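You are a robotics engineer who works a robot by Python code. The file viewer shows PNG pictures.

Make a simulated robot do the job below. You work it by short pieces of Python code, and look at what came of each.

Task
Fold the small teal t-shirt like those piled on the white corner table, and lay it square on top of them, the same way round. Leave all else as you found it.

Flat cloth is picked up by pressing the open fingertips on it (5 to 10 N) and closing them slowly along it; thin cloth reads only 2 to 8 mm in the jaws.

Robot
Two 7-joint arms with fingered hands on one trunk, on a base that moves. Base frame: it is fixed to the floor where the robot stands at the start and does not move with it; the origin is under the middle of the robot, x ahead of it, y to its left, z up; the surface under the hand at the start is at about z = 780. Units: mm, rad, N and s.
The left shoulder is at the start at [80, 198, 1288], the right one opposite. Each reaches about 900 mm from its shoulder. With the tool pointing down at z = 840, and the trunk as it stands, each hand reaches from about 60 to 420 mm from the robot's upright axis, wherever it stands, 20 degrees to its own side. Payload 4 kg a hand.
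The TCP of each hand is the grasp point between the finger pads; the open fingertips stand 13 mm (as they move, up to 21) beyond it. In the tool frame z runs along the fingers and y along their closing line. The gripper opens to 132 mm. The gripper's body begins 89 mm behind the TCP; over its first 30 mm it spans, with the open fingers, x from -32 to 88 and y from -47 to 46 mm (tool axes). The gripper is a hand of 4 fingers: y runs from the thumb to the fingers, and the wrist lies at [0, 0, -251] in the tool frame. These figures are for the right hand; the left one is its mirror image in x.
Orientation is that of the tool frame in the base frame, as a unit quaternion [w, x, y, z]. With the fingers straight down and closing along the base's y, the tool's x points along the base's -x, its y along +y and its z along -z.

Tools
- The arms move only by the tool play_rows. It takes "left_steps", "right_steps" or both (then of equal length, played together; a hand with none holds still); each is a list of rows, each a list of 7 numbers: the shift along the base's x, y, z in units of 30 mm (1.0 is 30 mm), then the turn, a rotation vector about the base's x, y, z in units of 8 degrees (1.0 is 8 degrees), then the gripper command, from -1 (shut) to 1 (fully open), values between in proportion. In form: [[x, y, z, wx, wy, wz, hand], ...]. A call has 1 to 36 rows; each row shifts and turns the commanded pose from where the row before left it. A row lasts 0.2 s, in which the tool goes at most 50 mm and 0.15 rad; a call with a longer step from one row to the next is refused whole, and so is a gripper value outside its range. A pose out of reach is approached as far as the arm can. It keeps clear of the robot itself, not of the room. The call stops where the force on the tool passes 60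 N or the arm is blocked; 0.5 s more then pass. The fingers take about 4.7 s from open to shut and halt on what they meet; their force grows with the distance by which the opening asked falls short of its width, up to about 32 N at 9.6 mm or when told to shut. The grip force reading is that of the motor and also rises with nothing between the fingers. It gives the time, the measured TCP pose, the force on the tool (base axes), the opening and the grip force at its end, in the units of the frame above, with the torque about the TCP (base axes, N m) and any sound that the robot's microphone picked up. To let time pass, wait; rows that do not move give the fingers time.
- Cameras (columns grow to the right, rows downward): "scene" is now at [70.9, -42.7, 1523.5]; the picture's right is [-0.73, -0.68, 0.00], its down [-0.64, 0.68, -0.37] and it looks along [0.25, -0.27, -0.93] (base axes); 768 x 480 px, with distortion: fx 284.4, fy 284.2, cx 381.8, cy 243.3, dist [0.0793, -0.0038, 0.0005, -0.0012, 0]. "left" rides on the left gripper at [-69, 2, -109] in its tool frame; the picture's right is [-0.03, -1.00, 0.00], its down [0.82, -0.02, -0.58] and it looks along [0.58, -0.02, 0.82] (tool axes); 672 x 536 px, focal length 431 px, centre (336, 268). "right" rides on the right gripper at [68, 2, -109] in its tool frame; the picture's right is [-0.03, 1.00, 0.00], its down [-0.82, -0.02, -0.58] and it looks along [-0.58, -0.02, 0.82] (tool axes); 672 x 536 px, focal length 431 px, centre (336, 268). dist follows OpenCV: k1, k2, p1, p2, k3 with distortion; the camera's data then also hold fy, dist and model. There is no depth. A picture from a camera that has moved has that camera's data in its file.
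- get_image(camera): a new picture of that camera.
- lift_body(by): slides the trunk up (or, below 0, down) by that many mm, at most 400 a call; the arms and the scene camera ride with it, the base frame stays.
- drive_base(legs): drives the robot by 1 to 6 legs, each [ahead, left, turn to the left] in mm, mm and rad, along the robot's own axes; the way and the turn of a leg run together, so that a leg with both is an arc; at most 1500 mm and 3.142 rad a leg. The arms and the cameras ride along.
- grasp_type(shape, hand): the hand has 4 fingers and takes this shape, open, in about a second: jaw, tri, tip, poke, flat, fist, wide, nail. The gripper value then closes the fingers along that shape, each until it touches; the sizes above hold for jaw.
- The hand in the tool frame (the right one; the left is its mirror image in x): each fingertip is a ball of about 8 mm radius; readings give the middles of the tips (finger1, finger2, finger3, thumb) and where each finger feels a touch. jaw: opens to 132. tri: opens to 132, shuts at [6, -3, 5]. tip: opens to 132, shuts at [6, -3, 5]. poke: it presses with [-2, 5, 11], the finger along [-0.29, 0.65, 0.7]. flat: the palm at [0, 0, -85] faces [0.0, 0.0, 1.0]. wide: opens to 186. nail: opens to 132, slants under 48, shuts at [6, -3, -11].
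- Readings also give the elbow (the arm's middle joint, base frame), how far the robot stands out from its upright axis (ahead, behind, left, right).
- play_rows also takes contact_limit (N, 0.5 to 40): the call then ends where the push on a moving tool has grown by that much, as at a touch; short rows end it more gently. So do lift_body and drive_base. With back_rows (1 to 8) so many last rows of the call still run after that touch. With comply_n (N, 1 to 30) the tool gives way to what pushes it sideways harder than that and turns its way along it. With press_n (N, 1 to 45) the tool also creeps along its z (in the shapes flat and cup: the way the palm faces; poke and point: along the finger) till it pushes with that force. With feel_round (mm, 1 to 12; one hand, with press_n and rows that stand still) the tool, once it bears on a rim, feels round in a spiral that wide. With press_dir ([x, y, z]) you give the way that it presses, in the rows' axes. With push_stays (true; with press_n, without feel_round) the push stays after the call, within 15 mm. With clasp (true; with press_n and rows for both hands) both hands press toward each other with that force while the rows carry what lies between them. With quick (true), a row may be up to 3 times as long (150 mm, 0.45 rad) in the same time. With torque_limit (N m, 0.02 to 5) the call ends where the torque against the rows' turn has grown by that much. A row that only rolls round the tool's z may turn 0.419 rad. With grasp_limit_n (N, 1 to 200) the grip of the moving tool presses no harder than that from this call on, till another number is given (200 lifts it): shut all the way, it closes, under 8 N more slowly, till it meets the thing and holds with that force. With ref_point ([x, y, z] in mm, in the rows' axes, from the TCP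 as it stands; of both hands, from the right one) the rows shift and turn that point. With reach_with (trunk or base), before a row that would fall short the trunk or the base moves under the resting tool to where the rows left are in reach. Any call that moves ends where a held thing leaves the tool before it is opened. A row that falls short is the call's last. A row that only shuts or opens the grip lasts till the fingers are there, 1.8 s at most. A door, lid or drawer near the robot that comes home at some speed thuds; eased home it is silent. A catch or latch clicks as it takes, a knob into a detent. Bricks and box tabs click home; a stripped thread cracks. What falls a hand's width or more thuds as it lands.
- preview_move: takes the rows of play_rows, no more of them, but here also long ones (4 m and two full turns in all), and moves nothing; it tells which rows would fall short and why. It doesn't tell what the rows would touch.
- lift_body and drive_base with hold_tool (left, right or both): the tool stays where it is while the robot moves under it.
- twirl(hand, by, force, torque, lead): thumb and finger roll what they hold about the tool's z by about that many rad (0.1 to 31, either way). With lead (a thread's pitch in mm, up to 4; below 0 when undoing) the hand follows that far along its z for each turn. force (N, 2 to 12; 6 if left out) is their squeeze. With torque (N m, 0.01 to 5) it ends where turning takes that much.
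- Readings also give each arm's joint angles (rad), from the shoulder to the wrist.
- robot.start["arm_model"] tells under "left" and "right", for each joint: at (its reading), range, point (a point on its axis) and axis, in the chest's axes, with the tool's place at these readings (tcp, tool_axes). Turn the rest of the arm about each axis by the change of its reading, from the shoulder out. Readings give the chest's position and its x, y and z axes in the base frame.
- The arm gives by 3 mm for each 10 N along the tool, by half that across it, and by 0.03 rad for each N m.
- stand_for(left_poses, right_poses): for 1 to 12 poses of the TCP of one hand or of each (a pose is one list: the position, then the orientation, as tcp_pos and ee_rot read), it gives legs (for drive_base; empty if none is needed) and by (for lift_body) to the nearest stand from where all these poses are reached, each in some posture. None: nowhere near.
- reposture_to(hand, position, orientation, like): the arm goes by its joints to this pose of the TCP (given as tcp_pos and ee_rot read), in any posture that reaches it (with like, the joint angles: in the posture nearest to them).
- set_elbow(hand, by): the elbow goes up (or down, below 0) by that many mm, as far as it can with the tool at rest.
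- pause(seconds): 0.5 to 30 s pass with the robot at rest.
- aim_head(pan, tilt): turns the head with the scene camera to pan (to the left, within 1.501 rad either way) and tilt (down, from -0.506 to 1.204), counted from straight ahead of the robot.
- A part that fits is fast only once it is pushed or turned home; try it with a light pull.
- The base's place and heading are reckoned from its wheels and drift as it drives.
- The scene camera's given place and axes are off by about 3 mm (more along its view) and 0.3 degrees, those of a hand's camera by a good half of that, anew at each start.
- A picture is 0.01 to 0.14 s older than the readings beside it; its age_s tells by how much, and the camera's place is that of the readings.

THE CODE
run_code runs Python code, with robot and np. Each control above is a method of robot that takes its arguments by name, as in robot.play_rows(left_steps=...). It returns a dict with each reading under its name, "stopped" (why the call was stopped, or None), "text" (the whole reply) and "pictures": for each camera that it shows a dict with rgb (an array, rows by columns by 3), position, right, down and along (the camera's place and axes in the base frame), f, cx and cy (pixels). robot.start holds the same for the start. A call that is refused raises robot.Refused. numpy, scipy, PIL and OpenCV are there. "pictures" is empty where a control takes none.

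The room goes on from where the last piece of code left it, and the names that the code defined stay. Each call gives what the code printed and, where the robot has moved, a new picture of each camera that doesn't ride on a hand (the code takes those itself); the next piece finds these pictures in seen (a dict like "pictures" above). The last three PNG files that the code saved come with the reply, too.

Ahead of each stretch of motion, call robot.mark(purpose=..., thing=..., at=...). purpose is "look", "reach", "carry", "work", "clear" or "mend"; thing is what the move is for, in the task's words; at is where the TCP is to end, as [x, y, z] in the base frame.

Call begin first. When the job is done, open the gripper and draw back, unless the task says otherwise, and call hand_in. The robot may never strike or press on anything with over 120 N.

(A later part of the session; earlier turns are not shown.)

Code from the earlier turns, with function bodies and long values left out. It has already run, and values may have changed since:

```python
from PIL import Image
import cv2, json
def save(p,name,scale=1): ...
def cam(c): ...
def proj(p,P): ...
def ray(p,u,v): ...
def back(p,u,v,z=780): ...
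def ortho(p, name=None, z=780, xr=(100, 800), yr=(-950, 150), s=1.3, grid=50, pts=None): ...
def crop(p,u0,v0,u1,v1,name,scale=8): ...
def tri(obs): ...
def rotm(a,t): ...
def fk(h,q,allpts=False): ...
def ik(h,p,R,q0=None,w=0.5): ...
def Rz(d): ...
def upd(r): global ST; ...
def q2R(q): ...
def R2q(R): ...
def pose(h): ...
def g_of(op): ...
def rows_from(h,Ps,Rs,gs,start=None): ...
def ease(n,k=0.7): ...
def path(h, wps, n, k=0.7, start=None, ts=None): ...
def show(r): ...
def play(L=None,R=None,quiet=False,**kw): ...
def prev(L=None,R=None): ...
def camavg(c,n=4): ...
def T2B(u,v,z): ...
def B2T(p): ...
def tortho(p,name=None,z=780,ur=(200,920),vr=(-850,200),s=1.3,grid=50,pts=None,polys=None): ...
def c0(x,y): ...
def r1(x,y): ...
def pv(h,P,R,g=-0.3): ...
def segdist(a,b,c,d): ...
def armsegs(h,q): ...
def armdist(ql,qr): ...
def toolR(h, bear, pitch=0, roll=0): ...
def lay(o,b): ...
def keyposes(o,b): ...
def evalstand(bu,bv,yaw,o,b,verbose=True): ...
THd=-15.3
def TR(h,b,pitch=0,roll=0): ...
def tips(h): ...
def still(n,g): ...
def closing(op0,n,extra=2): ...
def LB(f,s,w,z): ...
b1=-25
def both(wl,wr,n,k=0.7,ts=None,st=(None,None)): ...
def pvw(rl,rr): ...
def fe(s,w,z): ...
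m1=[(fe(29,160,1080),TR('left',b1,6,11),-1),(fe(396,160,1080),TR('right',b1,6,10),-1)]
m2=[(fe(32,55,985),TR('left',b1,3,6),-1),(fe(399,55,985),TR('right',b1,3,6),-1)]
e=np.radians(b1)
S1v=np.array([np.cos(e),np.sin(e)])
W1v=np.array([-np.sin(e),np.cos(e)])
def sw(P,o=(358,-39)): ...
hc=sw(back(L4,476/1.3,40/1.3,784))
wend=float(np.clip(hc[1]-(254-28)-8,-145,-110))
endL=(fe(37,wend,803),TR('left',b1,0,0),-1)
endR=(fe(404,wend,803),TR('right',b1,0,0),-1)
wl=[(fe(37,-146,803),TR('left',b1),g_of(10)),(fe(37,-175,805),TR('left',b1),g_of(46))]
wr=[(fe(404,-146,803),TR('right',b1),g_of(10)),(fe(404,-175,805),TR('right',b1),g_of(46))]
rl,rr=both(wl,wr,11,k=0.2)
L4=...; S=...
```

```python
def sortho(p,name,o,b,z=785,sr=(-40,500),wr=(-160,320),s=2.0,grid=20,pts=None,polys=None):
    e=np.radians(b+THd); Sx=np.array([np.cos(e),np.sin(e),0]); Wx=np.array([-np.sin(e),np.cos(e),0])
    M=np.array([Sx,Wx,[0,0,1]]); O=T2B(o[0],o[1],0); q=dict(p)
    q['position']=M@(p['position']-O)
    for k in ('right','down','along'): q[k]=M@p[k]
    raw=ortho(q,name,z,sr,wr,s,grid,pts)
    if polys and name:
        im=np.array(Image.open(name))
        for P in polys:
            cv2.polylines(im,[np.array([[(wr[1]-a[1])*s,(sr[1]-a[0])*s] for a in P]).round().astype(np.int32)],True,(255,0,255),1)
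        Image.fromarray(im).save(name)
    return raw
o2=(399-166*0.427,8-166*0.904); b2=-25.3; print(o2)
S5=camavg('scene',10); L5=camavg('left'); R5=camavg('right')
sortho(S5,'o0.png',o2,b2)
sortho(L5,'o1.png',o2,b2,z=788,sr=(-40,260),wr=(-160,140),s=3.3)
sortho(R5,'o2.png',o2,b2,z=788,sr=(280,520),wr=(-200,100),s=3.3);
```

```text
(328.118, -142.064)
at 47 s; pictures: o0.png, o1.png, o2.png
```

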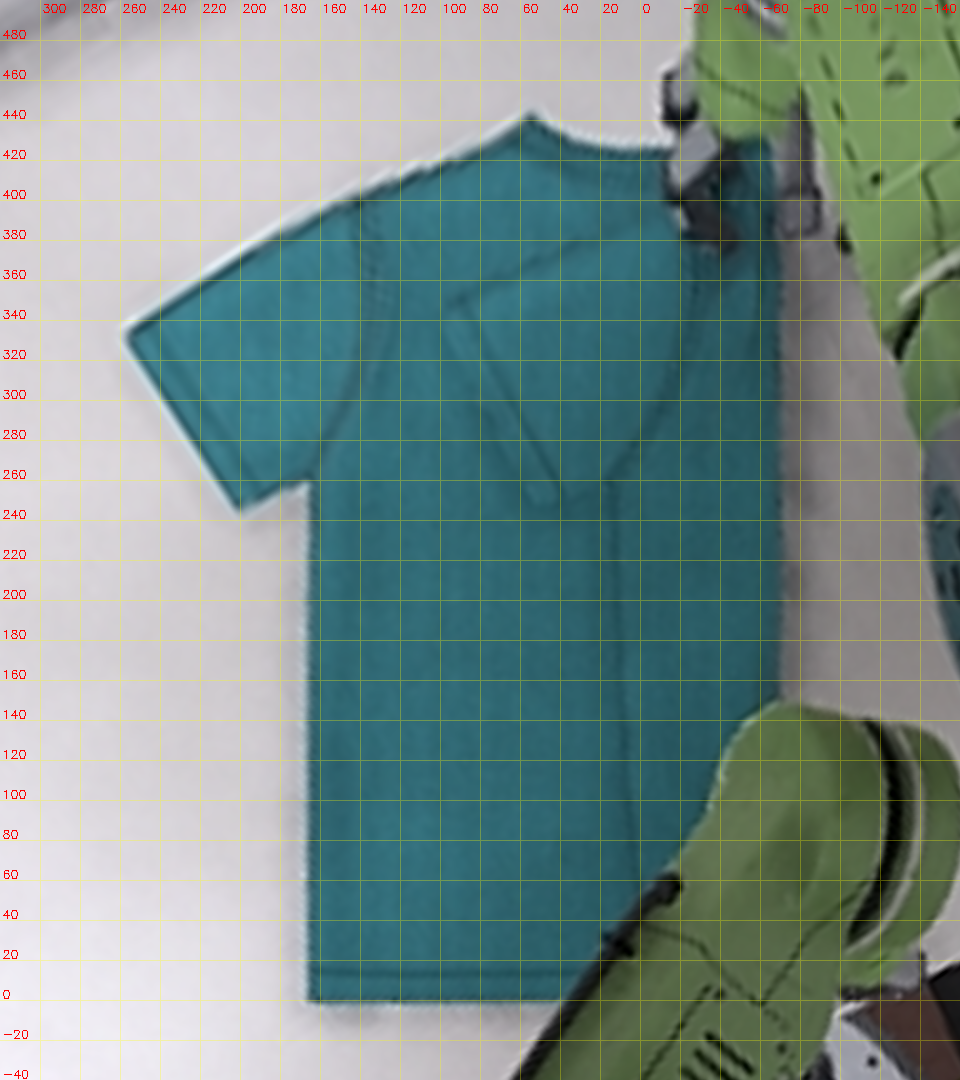

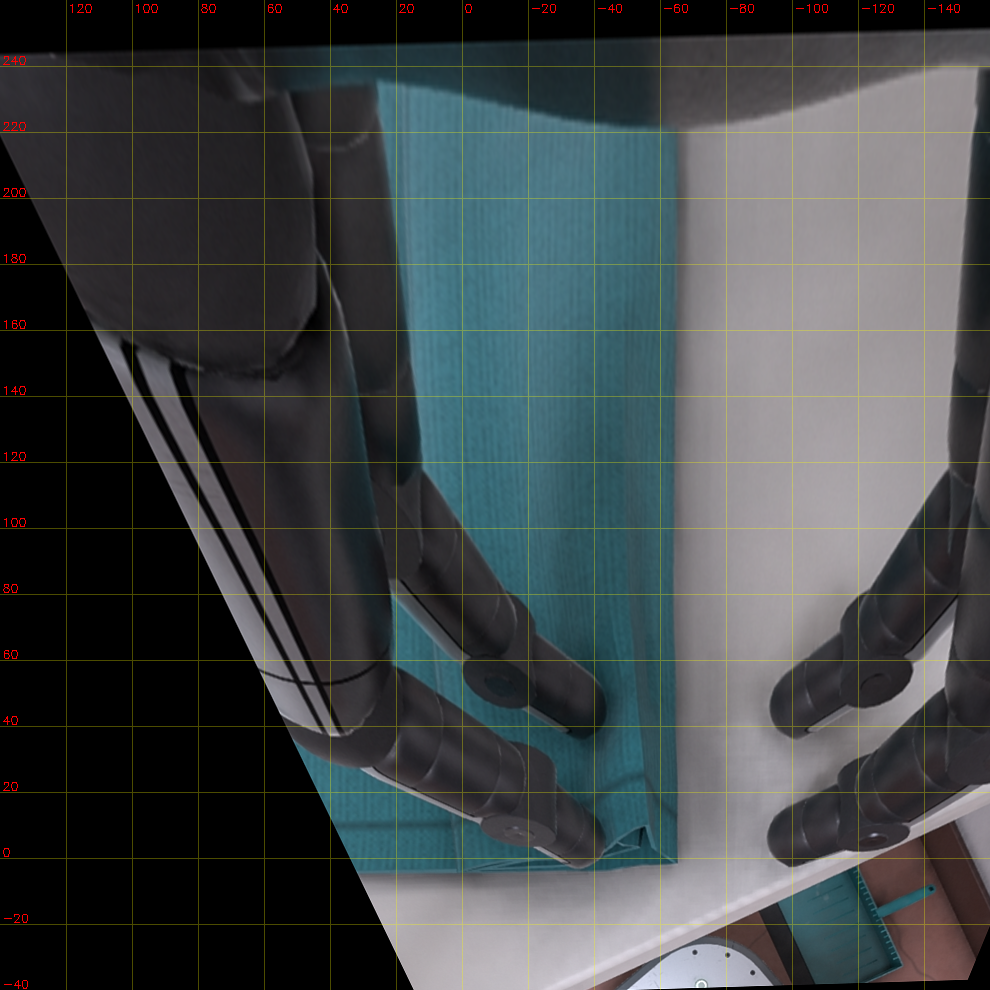

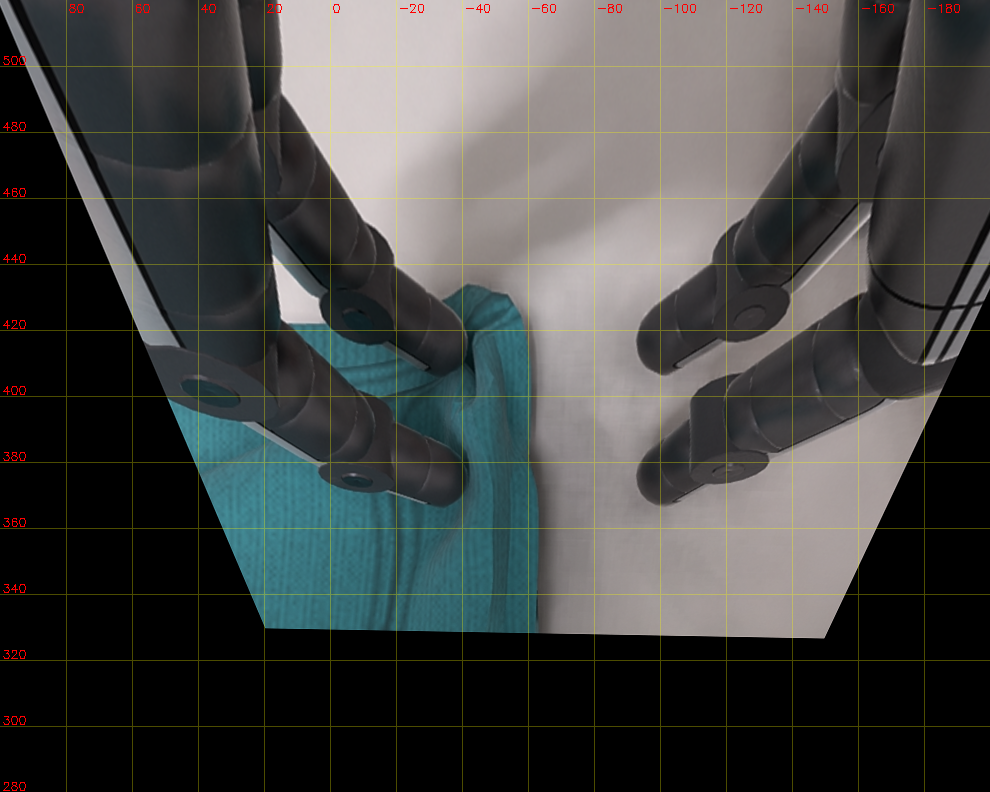

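```python
robot.mark(purpose='work',thing='small teal t-shirt',at=fe(404,-205,803).tolist())
wl=[(fe(37,-188,802),TR('left',b1),g_of(46)),(fe(37,-203,801),TR('left',b1),g_of(46))]
wr=[(fe(404,-188,804),TR('right',b1),g_of(46)),(fe(404,-203,803),TR('right',b1),g_of(46))]
rl,rr=both(wl,wr,8,k=0.3)
if pvw(rl,rr):
    r=play(rl,rr)
    L4=cam('left'); save(L4,'l.png',1.3)
    R4=cam('right'); save(R4,'r.png',1.3)
    S=camavg('scene',8); sortho(S,'o0.png',o2,b2);
```

```text
every row is in reach
stopped: None clock 49.3
left [ 231.3 -310.5  800.8] [-0.001  0.939 -0.344 -0.001] F [0.7, -0.4, -0.2] open 43.5 gf 0.0 q [-1.37, -0.068, 0.262, 1.321, 2.562, 1.834, 1.66]
right [ 511.3 -547.8  802.5] [0.001 0.345 0.939 0.002] F [-0.5, -0.5, -0.2] open 45.9 gf 0.1 q [0.504, 0.075, 0.246, 1.168, 2.587, 1.794, 1.208]
at 49 s; pictures: scene, l.png, r.png, o0.png
```

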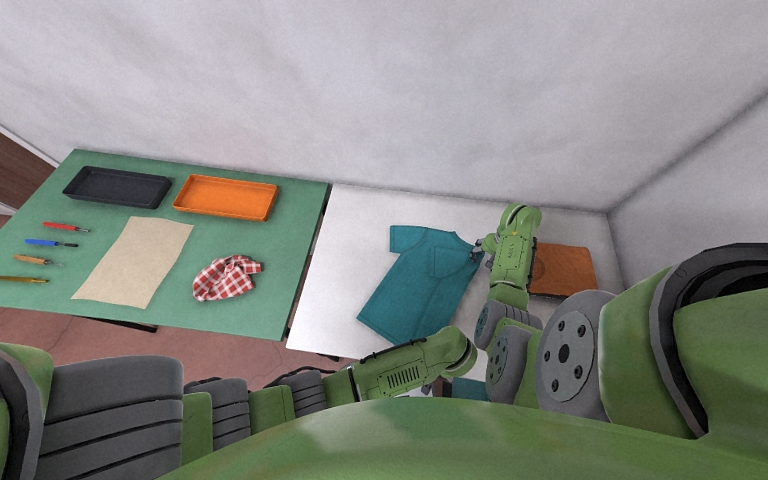

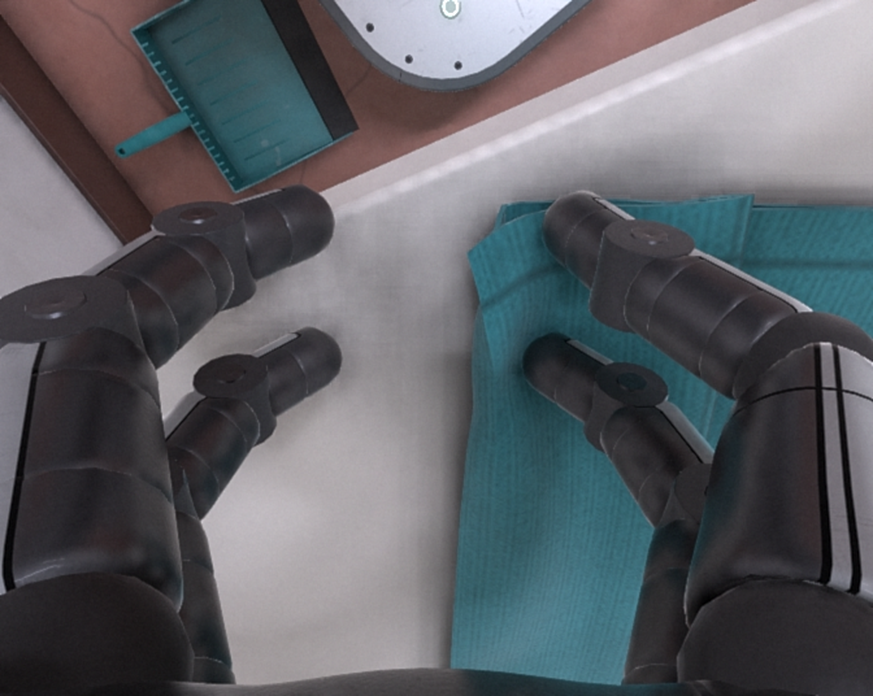

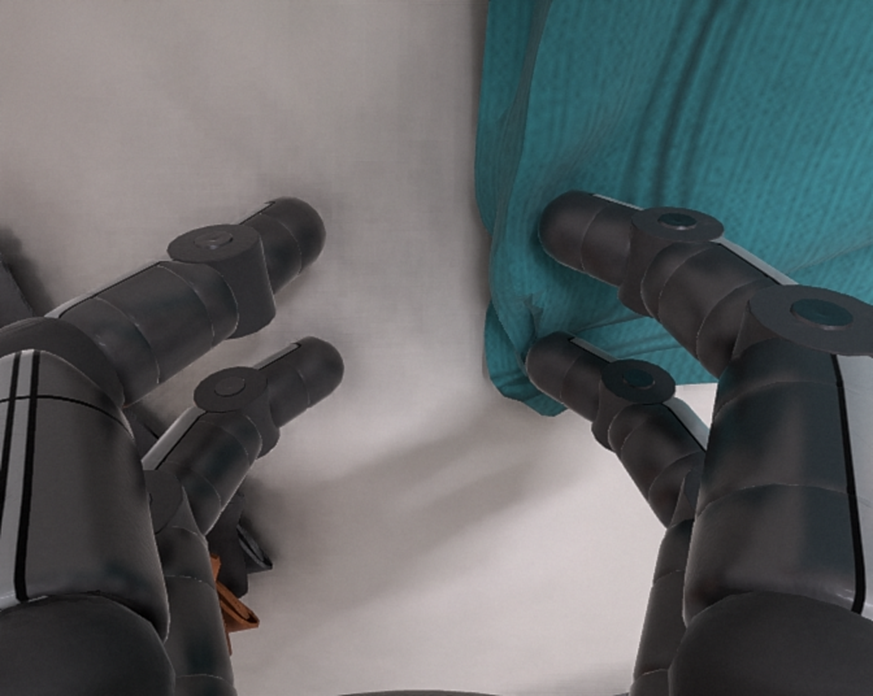

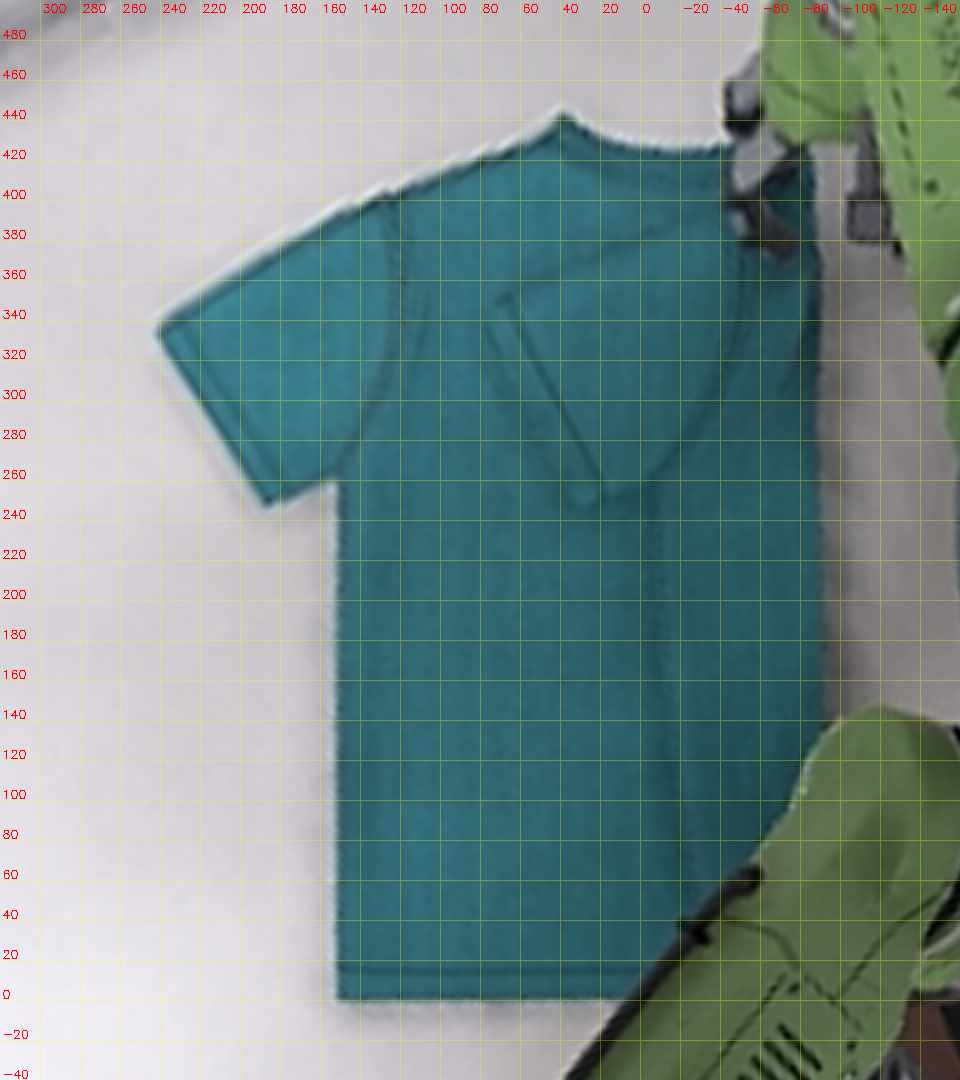

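```python
robot.mark(purpose='clear',thing='small teal t-shirt',at=fe(404,-195,880).tolist())
wl=[(fe(37,-205,825),TR('left',b1),g_of(44)),(fe(45,-185,880),TR('left',b1),g_of(40))]
wr=[(fe(404,-205,828),TR('right',b1),g_of(44)),(fe(400,-195,880),TR('right',b1),g_of(40))]
rl,rr=both(wl,wr,7,k=0.5)
if pvw(rl,rr):
    r=play(rl,rr)
    L4=cam('left'); save(L4,'l.png',1.3)
    R4=cam('right'); save(R4,'r.png',1.3)
    o3=(o2[0]-15*0.427,o2[1]-15*0.904)
    S=camavg('scene',8); sortho(S,'o0.png',o3,b2);
```

```text
left hand would fall short: row 1, 2, 3, 4, 5, 6, 7 (row 1: the arm would meet the other arm; short by 3.0 mm and 0.0 rad; another posture of the arm reaches the last pose; with reach_with the robot looks for a place from which the rows are in reach)
at 49 s; pictures: scene
```

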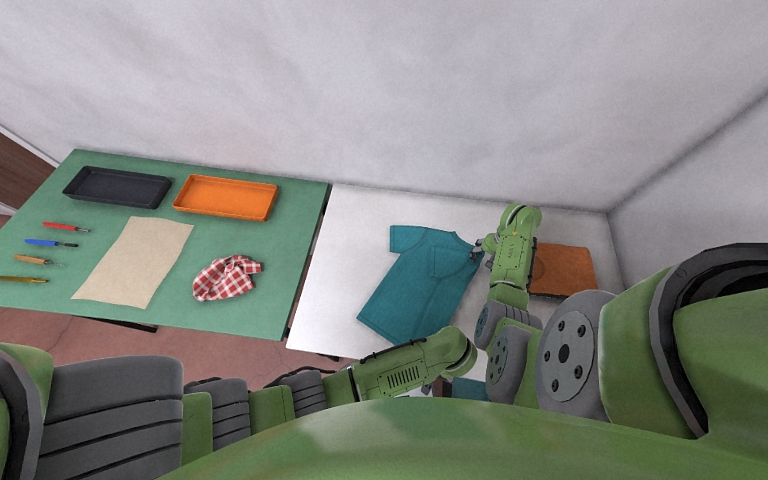

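```python
wl=[(fe(37,-199,826),TR('left',b1,0,-6),g_of(44)),(fe(45,-120,885),TR('left',b1-15,0,-4),g_of(40))]
wr=[(fe(404,-204,828),TR('right',b1),g_of(44)),(fe(400,-190,885),TR('right',b1),g_of(40))]
rl,rr=both(wl,wr,9,k=0.5,ts=[0,0.33,1])
if pvw(rl,rr):
    r=play(rl,rr)
    L4=cam('left'); save(L4,'l.png',1.3)
    R4=cam('right'); save(R4,'r.png',1.3)
    o3=(o2[0]-15*0.427,o2[1]-15*0.904)
    S=camavg('scene',8); sortho(S,'o0.png',o3,b2);
```

```text
every row is in reach
stopped: None clock 51.6
left [ 292.2 -252.1  885.7] [ 0.035  0.884 -0.465 -0.016] F [-0.1, 0.2, -0.5] open 38.8 gf 0.1 q [-1.089, -0.328, 0.501, 1.592, 2.454, 2.178, 0.942]
right [ 517.5 -536.   885.2] [0.001 0.344 0.939 0.002] F [-0.6, -0.2, -1.8] open 40.8 gf 0.0 q [0.471, -0.033, 0.438, 1.33, 2.398, 2.152, 1.054]
at 52 s; pictures: scene, l.png, r.png, o0.png
```

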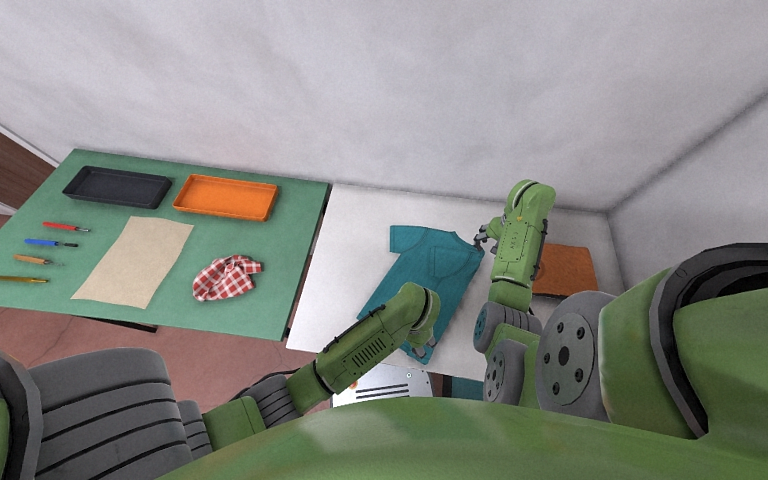

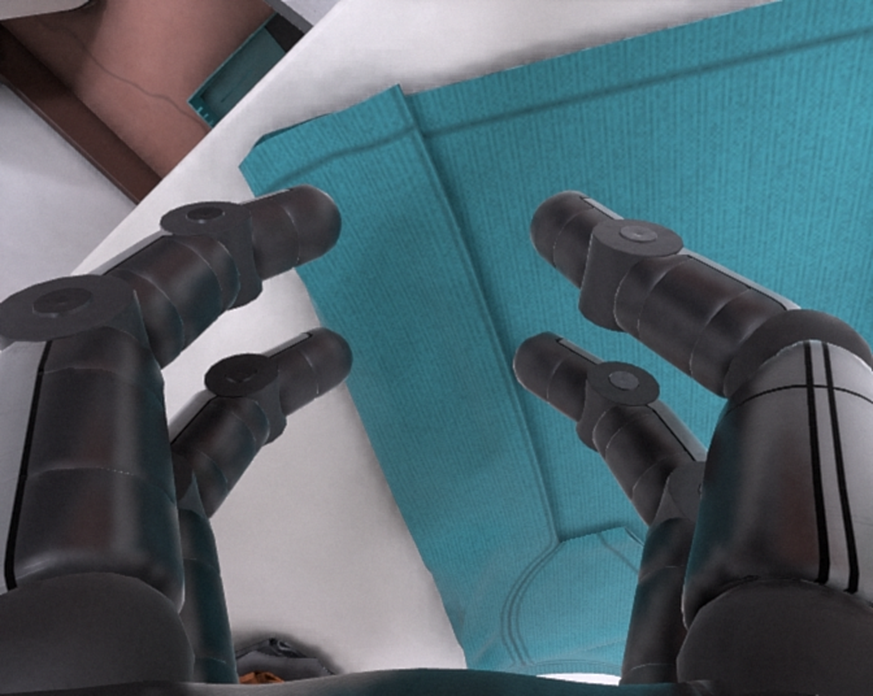

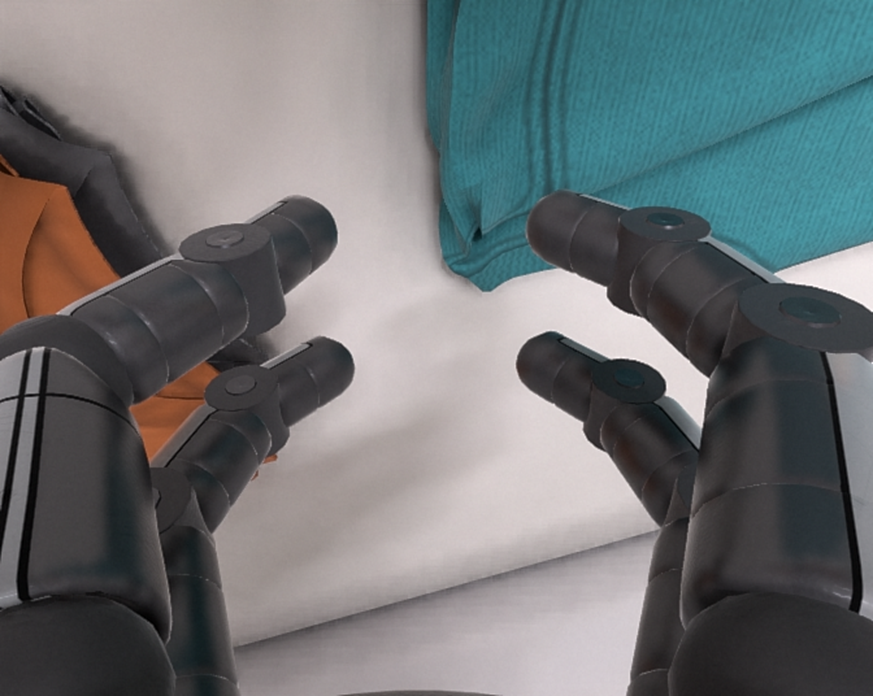

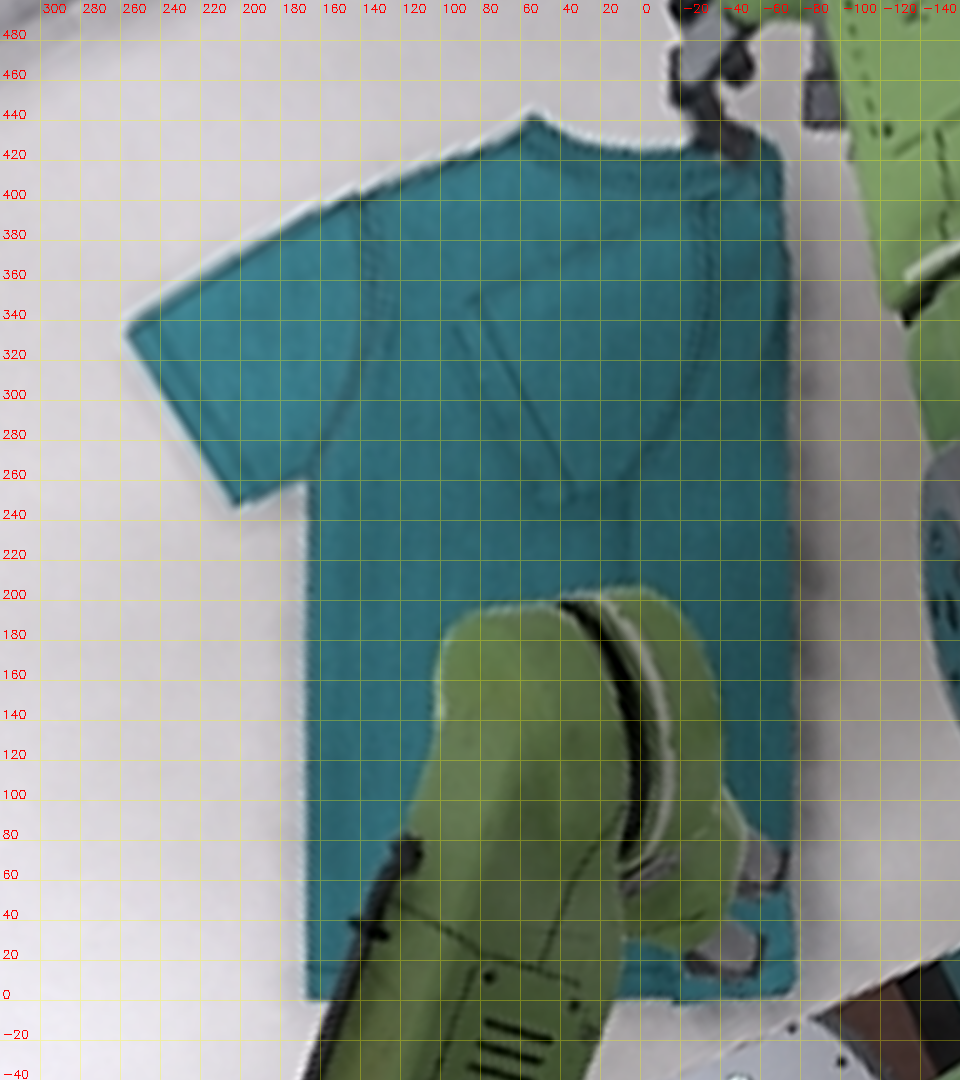

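```python
f3=lay(o3,b2)
def F3(s,w,z): return T2B(*f3(s,w,z))
wl=[(F3(24,178,945),TR('left',b2-90),g_of(30))]
wr=[(F3(322,216,945),TR('right',b2),g_of(33))]
rl,rr=both(wl,wr,14,k=0.7)
if pvw(rl,rr):
    robot.mark(purpose='reach',thing='small teal t-shirt',at=F3(322,216,825).tolist())
    r=play(rl,rr)
    La=cam('left'); Ra=cam('right')
    r=upd(robot.lift_body(by=-115)); show(r); print(r['chest position'])
    L6=camavg('left'); R6=camavg('right')
    sortho(L6,'o1.png',o3,b2,z=784,sr=(-60,120),wr=(40,260),s=4.5)
    sortho(R6,'o2.png',o3,b2,z=785,sr=(230,430),wr=(100,320),s=4.5)
    sortho(La,'o0.png',o3,b2,z=786,sr=(-120,200),wr=(-140,260),s=2.5);
```

```text
every row is in reach
stopped: None clock 55.6
left [ 403.4 -116.3  945.5] [-0.001 -0.419  0.908 -0.002] F [-0.8, 0.8, -1.0] open 29.9 gf 0.0 q [-0.572, -0.634, 0.939, 1.548, 2.269, 2.353, -1.007]
right [ 654.2 -280.3  944.2] [-0.001  0.344  0.939 -0.002] F [0.9, 0.6, -0.3] open 32.3 gf 0.0 q [-0.15, 0.354, 0.344, 1.084, 2.34, 2.234, 1.625]
stopped: None clock 58.1
left [ 402.7 -115.8  830.6] [-0.001 -0.419  0.908 -0.002] F [-0.7, -0.4, -0.2] open 29.6 gf 0.0 q [-0.572, -0.623, 0.918, 1.567, 2.26, 2.365, -1.018]
right [ 653.7 -280.6  829.2] [-0.001  0.344  0.939 -0.002] F [0.1, 0.0, 1.3] open 32.3 gf 0.0 q [-0.15, 0.349, 0.353, 1.079, 2.34, 2.232, 1.625]
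[81.6, -156.0, 1316.1]
at 58 s; pictures: scene, o1.png, o2.png, o0.png
```

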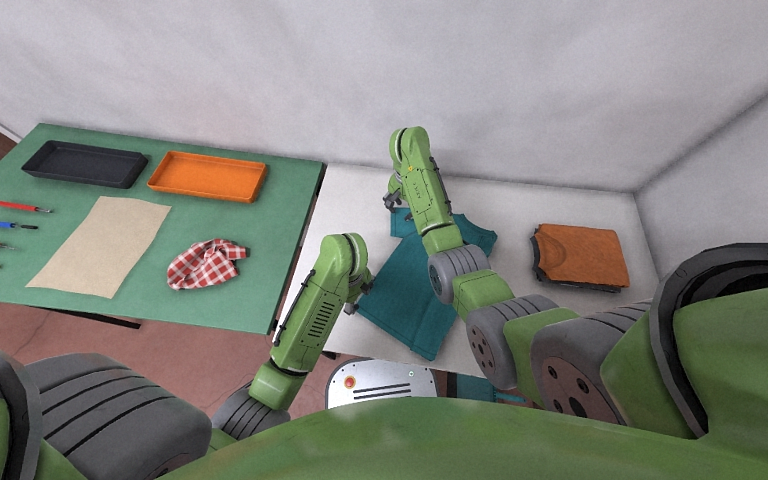

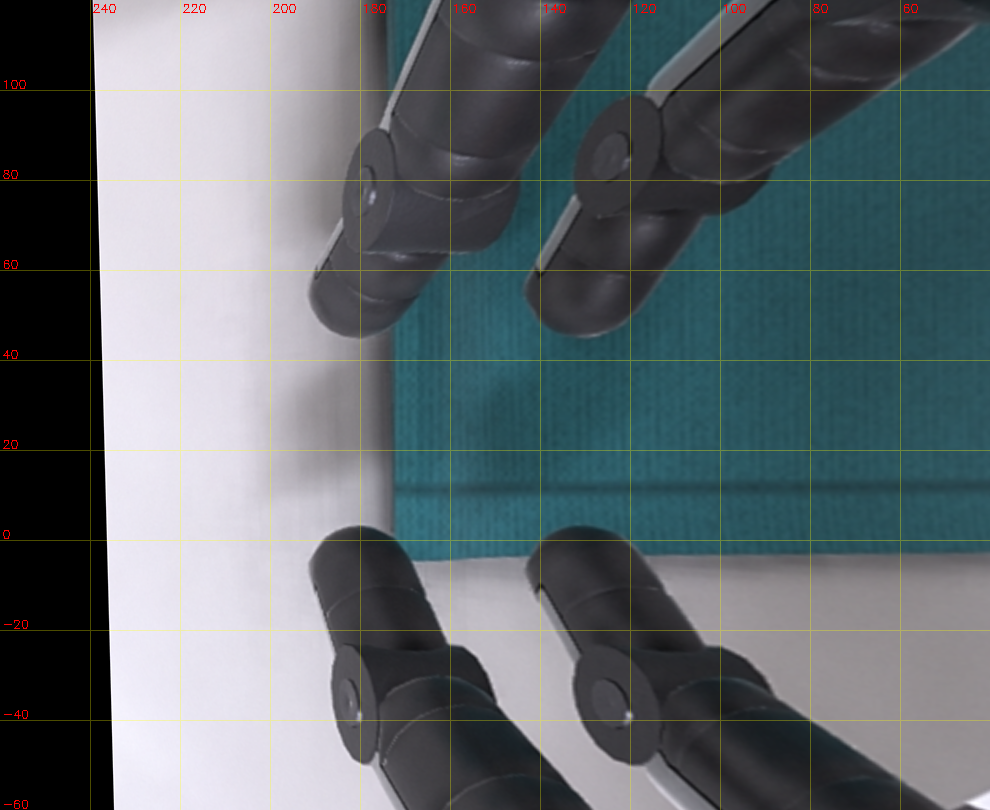

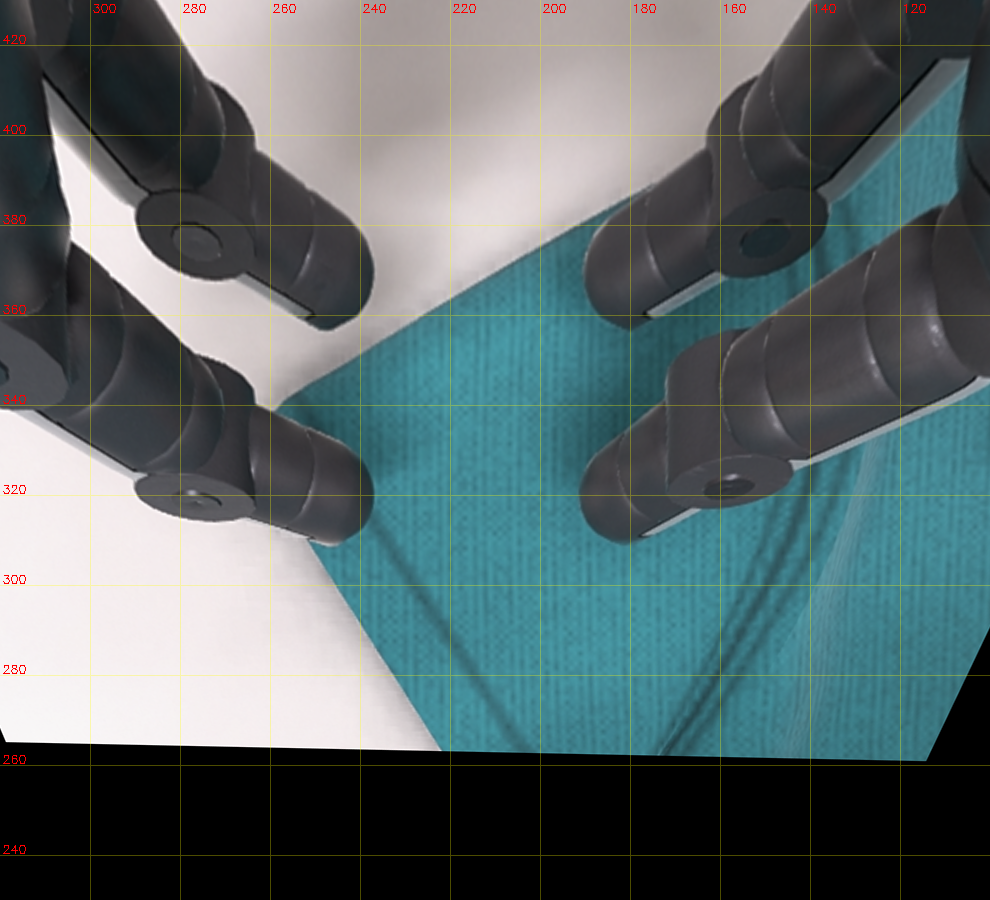

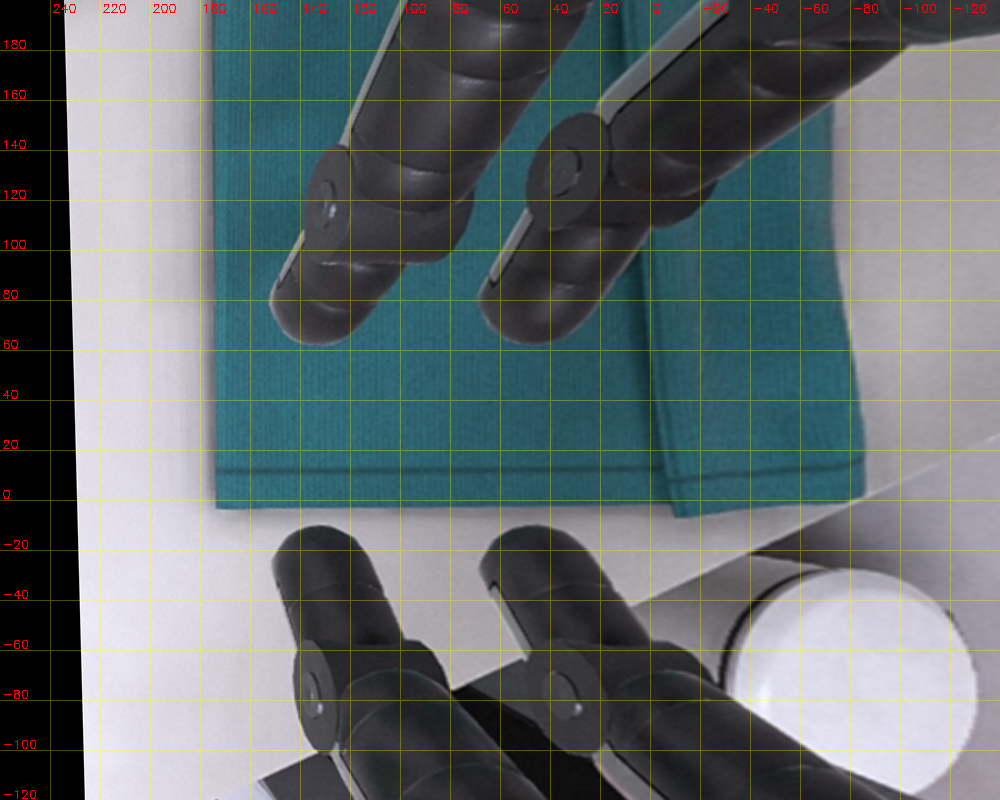

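```python
robot.mark(purpose='reach',thing='small teal t-shirt',at=F3(324,216,796).tolist())
rl,rr=both([(F3(23,179,800),TR('left',b2-90),g_of(30))],[(F3(324,216,800),TR('right',b2),g_of(33))],5,k=0.6)
play(rl,rr,quiet=True)
r=play(still(8,g_of(30)),still(8,g_of(33)),press_n=8)
def swt(h,o=None,b=None):
    o=o3 if o is None else o; e=np.radians(b2 if b is None else b); M=np.array([[np.cos(e),np.sin(e),0],[-np.sin(e),np.cos(e),0],[0,0,1]])
    return np.round((tips(h)-np.r_[o,0])@M.T,1)
print(swt('left'),swt('right'))
if r['left_force'][2]>5 and r['right_force'][2]>5:
    robot.mark(purpose='work',thing='small teal t-shirt',at=F3(324,216,796).tolist())
    r=play(closing(30,7),closing(33,7),press_n=8); print(r['left_fingertips'],r['right_fingertips'])
L4=cam('left'); save(L4,'l.png',1.3)
R4=cam('right'); save(R4,'r.png',1.3)
```

```text
stopped: None clock 61.6
left [ 403.6 -114.7  795.8] [-0.003 -0.419  0.908 -0.002] F [-0.4, 0.8, 8.7] open 29.9 gf 0.1 q [-0.562, -0.567, 0.799, 1.546, 2.358, 2.224, -0.934]
right [ 656.8 -281.3  796. ] [0.001 0.349 0.937 0.001] F [-2.8, 0.6, 8.7] open 33.3 gf 0.0 q [-0.145, 0.394, 0.257, 1.03, 2.442, 2.07, 1.728]
[[3.000e-01 1.957e+02 7.895e+02]
 [1.400e+00 1.613e+02 7.904e+02]
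 [4.680e+01 1.601e+02 7.912e+02]
 [4.670e+01 1.974e+02 7.901e+02]] [[307.  240.6 789.8]
 [343.5 240.5 790.6]
 [343.5 192.3 791.1]
 [305.4 191.9 791.8]]
stopped: None clock 66.3
left [ 403.7 -114.8  795.4] [ 0.    -0.415  0.91   0.001] F [-0.4, 0.5, 7.2] open 0.0 gf 32.9 q [-0.571, -0.567, 0.801, 1.545, 2.347, 2.224, -0.934]
right [ 656.8 -281.6  793.6] [0.    0.349 0.937 0.   ] F [0.4, 0.0, 7.0] open 10.2 gf 32.2 q [-0.145, 0.398, 0.251, 1.025, 2.445, 2.061, 1.731]
[[-17.6, 6.0, 6.1], [18.1, 7.1, 3.0], [17.6, -9.6, 5.1], [-18.3, -1.6, 5.2]] [[18.4, 7.2, 1.6], [-17.8, 8.4, 3.0], [-18.0, -7.7, 4.0], [18.9, -8.6, 2.9]]
at 67 s; pictures: scene, l.png, r.png
```

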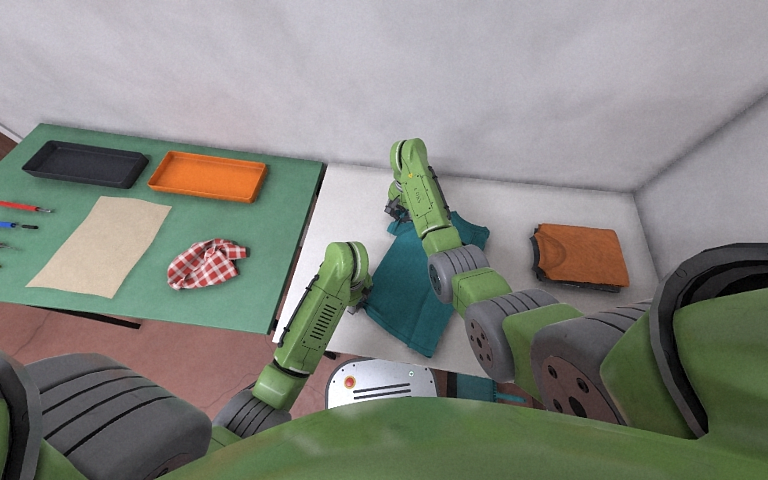

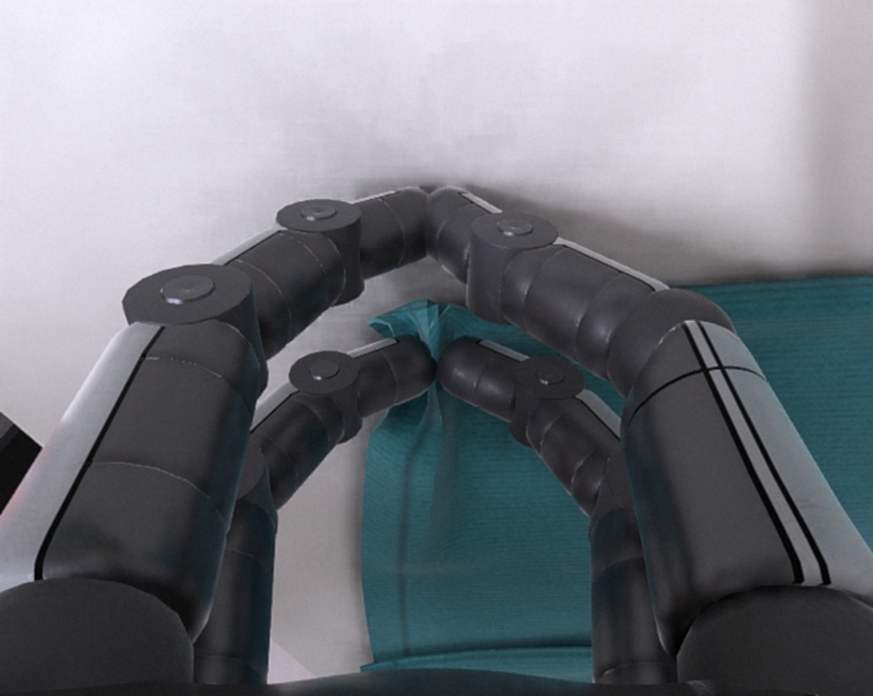

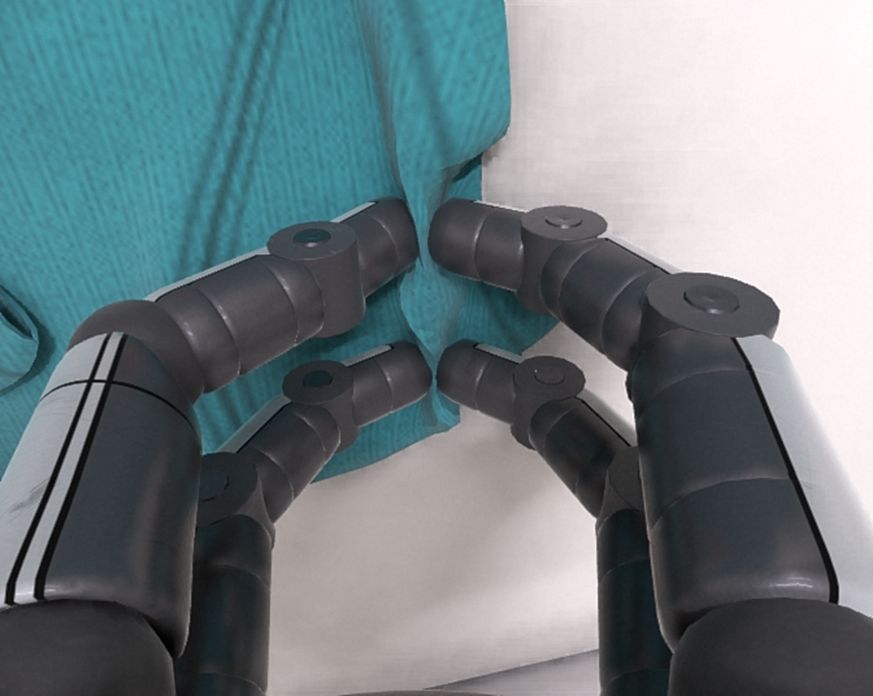

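```python
S=camavg('scene',8); sortho(S,'o0.png',o3,b2);
sortho(L4,'o1.png',o3,b2,z=785,sr=(-60,160),wr=(-60,240),s=3.5);
```

```text
at 68 s; pictures: o0.png, o1.png
```

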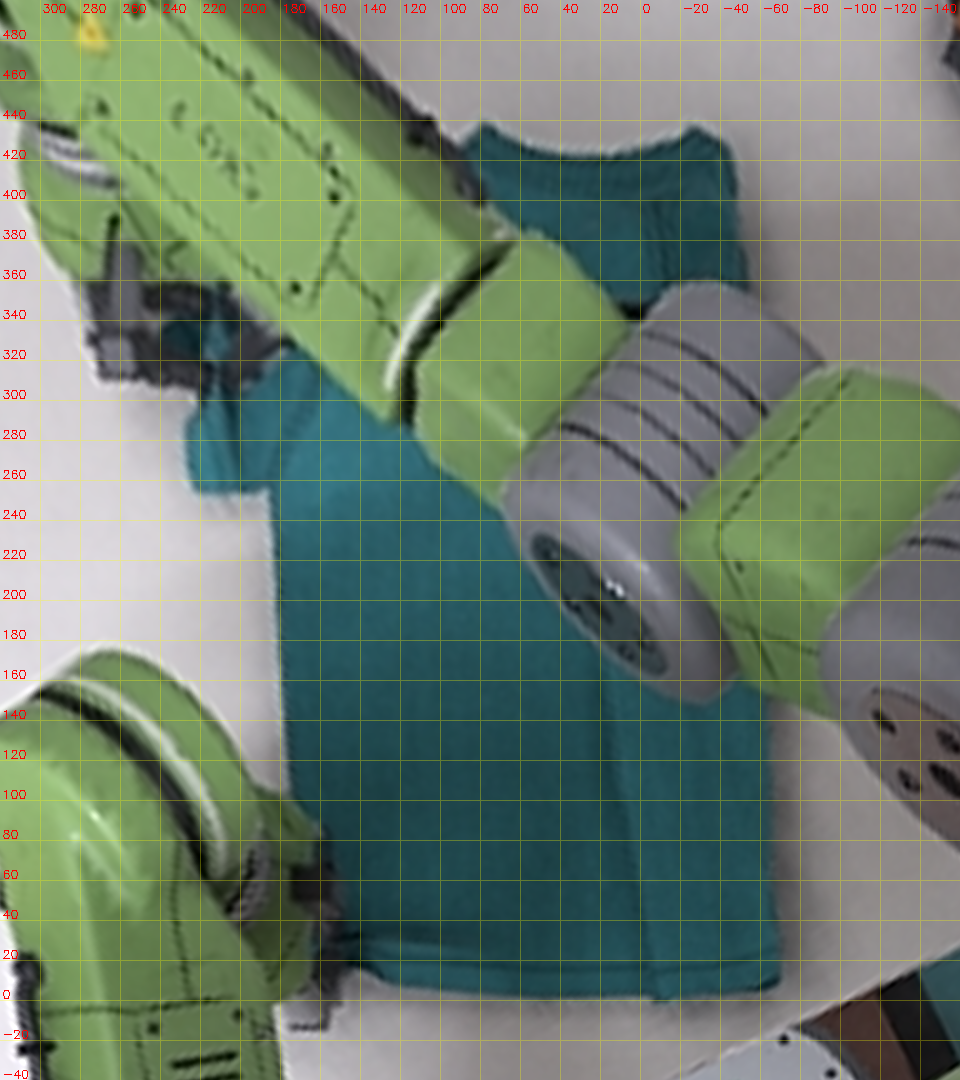

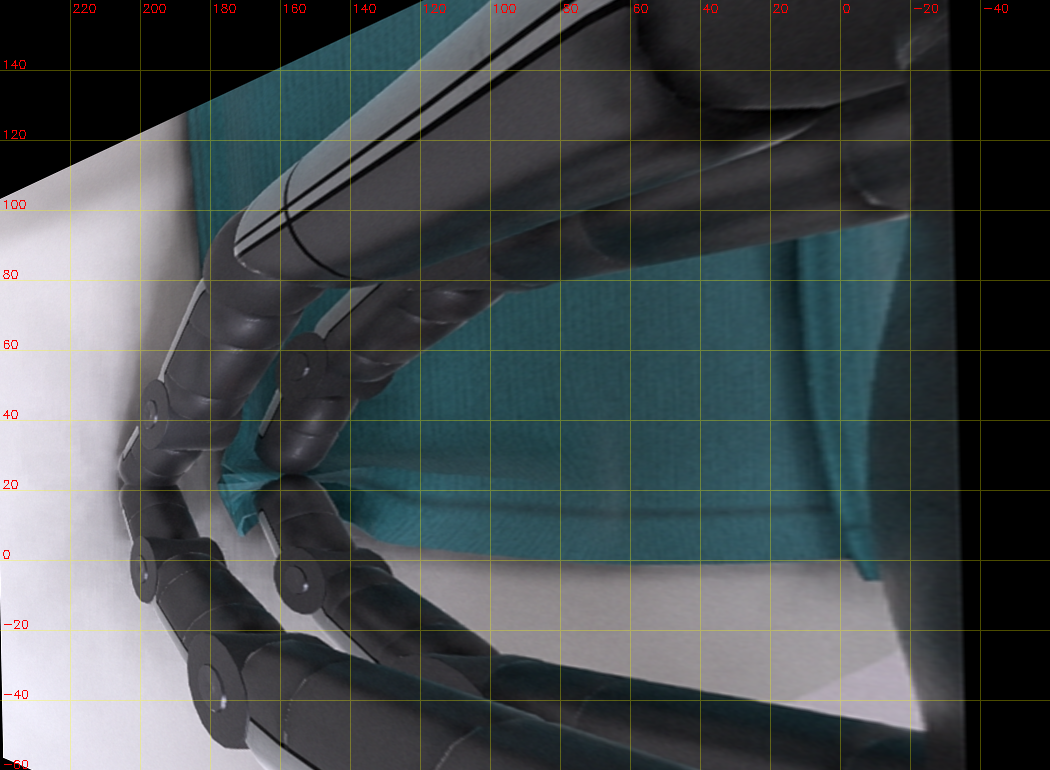

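```python
def arc_rows(h,pf,Rf,n,g=-1,k=0.6):
    t=ease(n,k); return rows_from(h,[pf(x) for x in t],[Rf(x) for x in t],[g]*n)
def arcp(a,b,H):
    a=np.array(a,float); b=np.array(b,float)
    def f(x):
        c=0.5-0.5*np.cos(np.pi*x); c=0.75*c+0.25*x
        p=a+(b-a)*c; p[2]+=H*np.sin(np.pi*x); return p
    return f
n=18
pfl=arcp(pose('left')[0],F3(19,92,810),42); pfr=arcp(pose('right')[0],F3(330,56,813),68)
rl=arc_rows('left',pfl,lambda x:TR('left',b2-90+3*x,-12*x,0),n)
rr=arc_rows('right',pfr,lambda x:TR('right',b2+3*x,0,15*x),n)
if pvw(rl,rr):
    robot.mark(purpose='work',thing='small teal t-shirt',at=pfr(1).tolist())
    r=play(rl,rr)
    L4=cam('left'); save(L4,'l.png',1.3)
    R4=cam('right'); save(R4,'r.png',1.3)
    S=camavg('scene',8); sortho(S,'o0.png',o3,b2);
```

```text
every row is in reach
stopped: None clock 72.3
left [ 343.6 -176.8  807.2] [ 0.093 -0.439  0.893  0.043] F [0.5, 0.2, 1.8] open 0.0 gf 32.0 q [-1.04, -0.543, 0.815, 1.525, 2.049, 2.372, -0.559]
right [ 555.2 -407.5  808.7] [0.041 0.322 0.938 0.121] F [0.5, -0.8, 1.3] open 10.2 gf 31.8 q [0.283, -0.124, 0.45, 1.525, 2.62, 2.178, 1.241]
at 74 s; pictures: scene, l.png, r.png, o0.png
```

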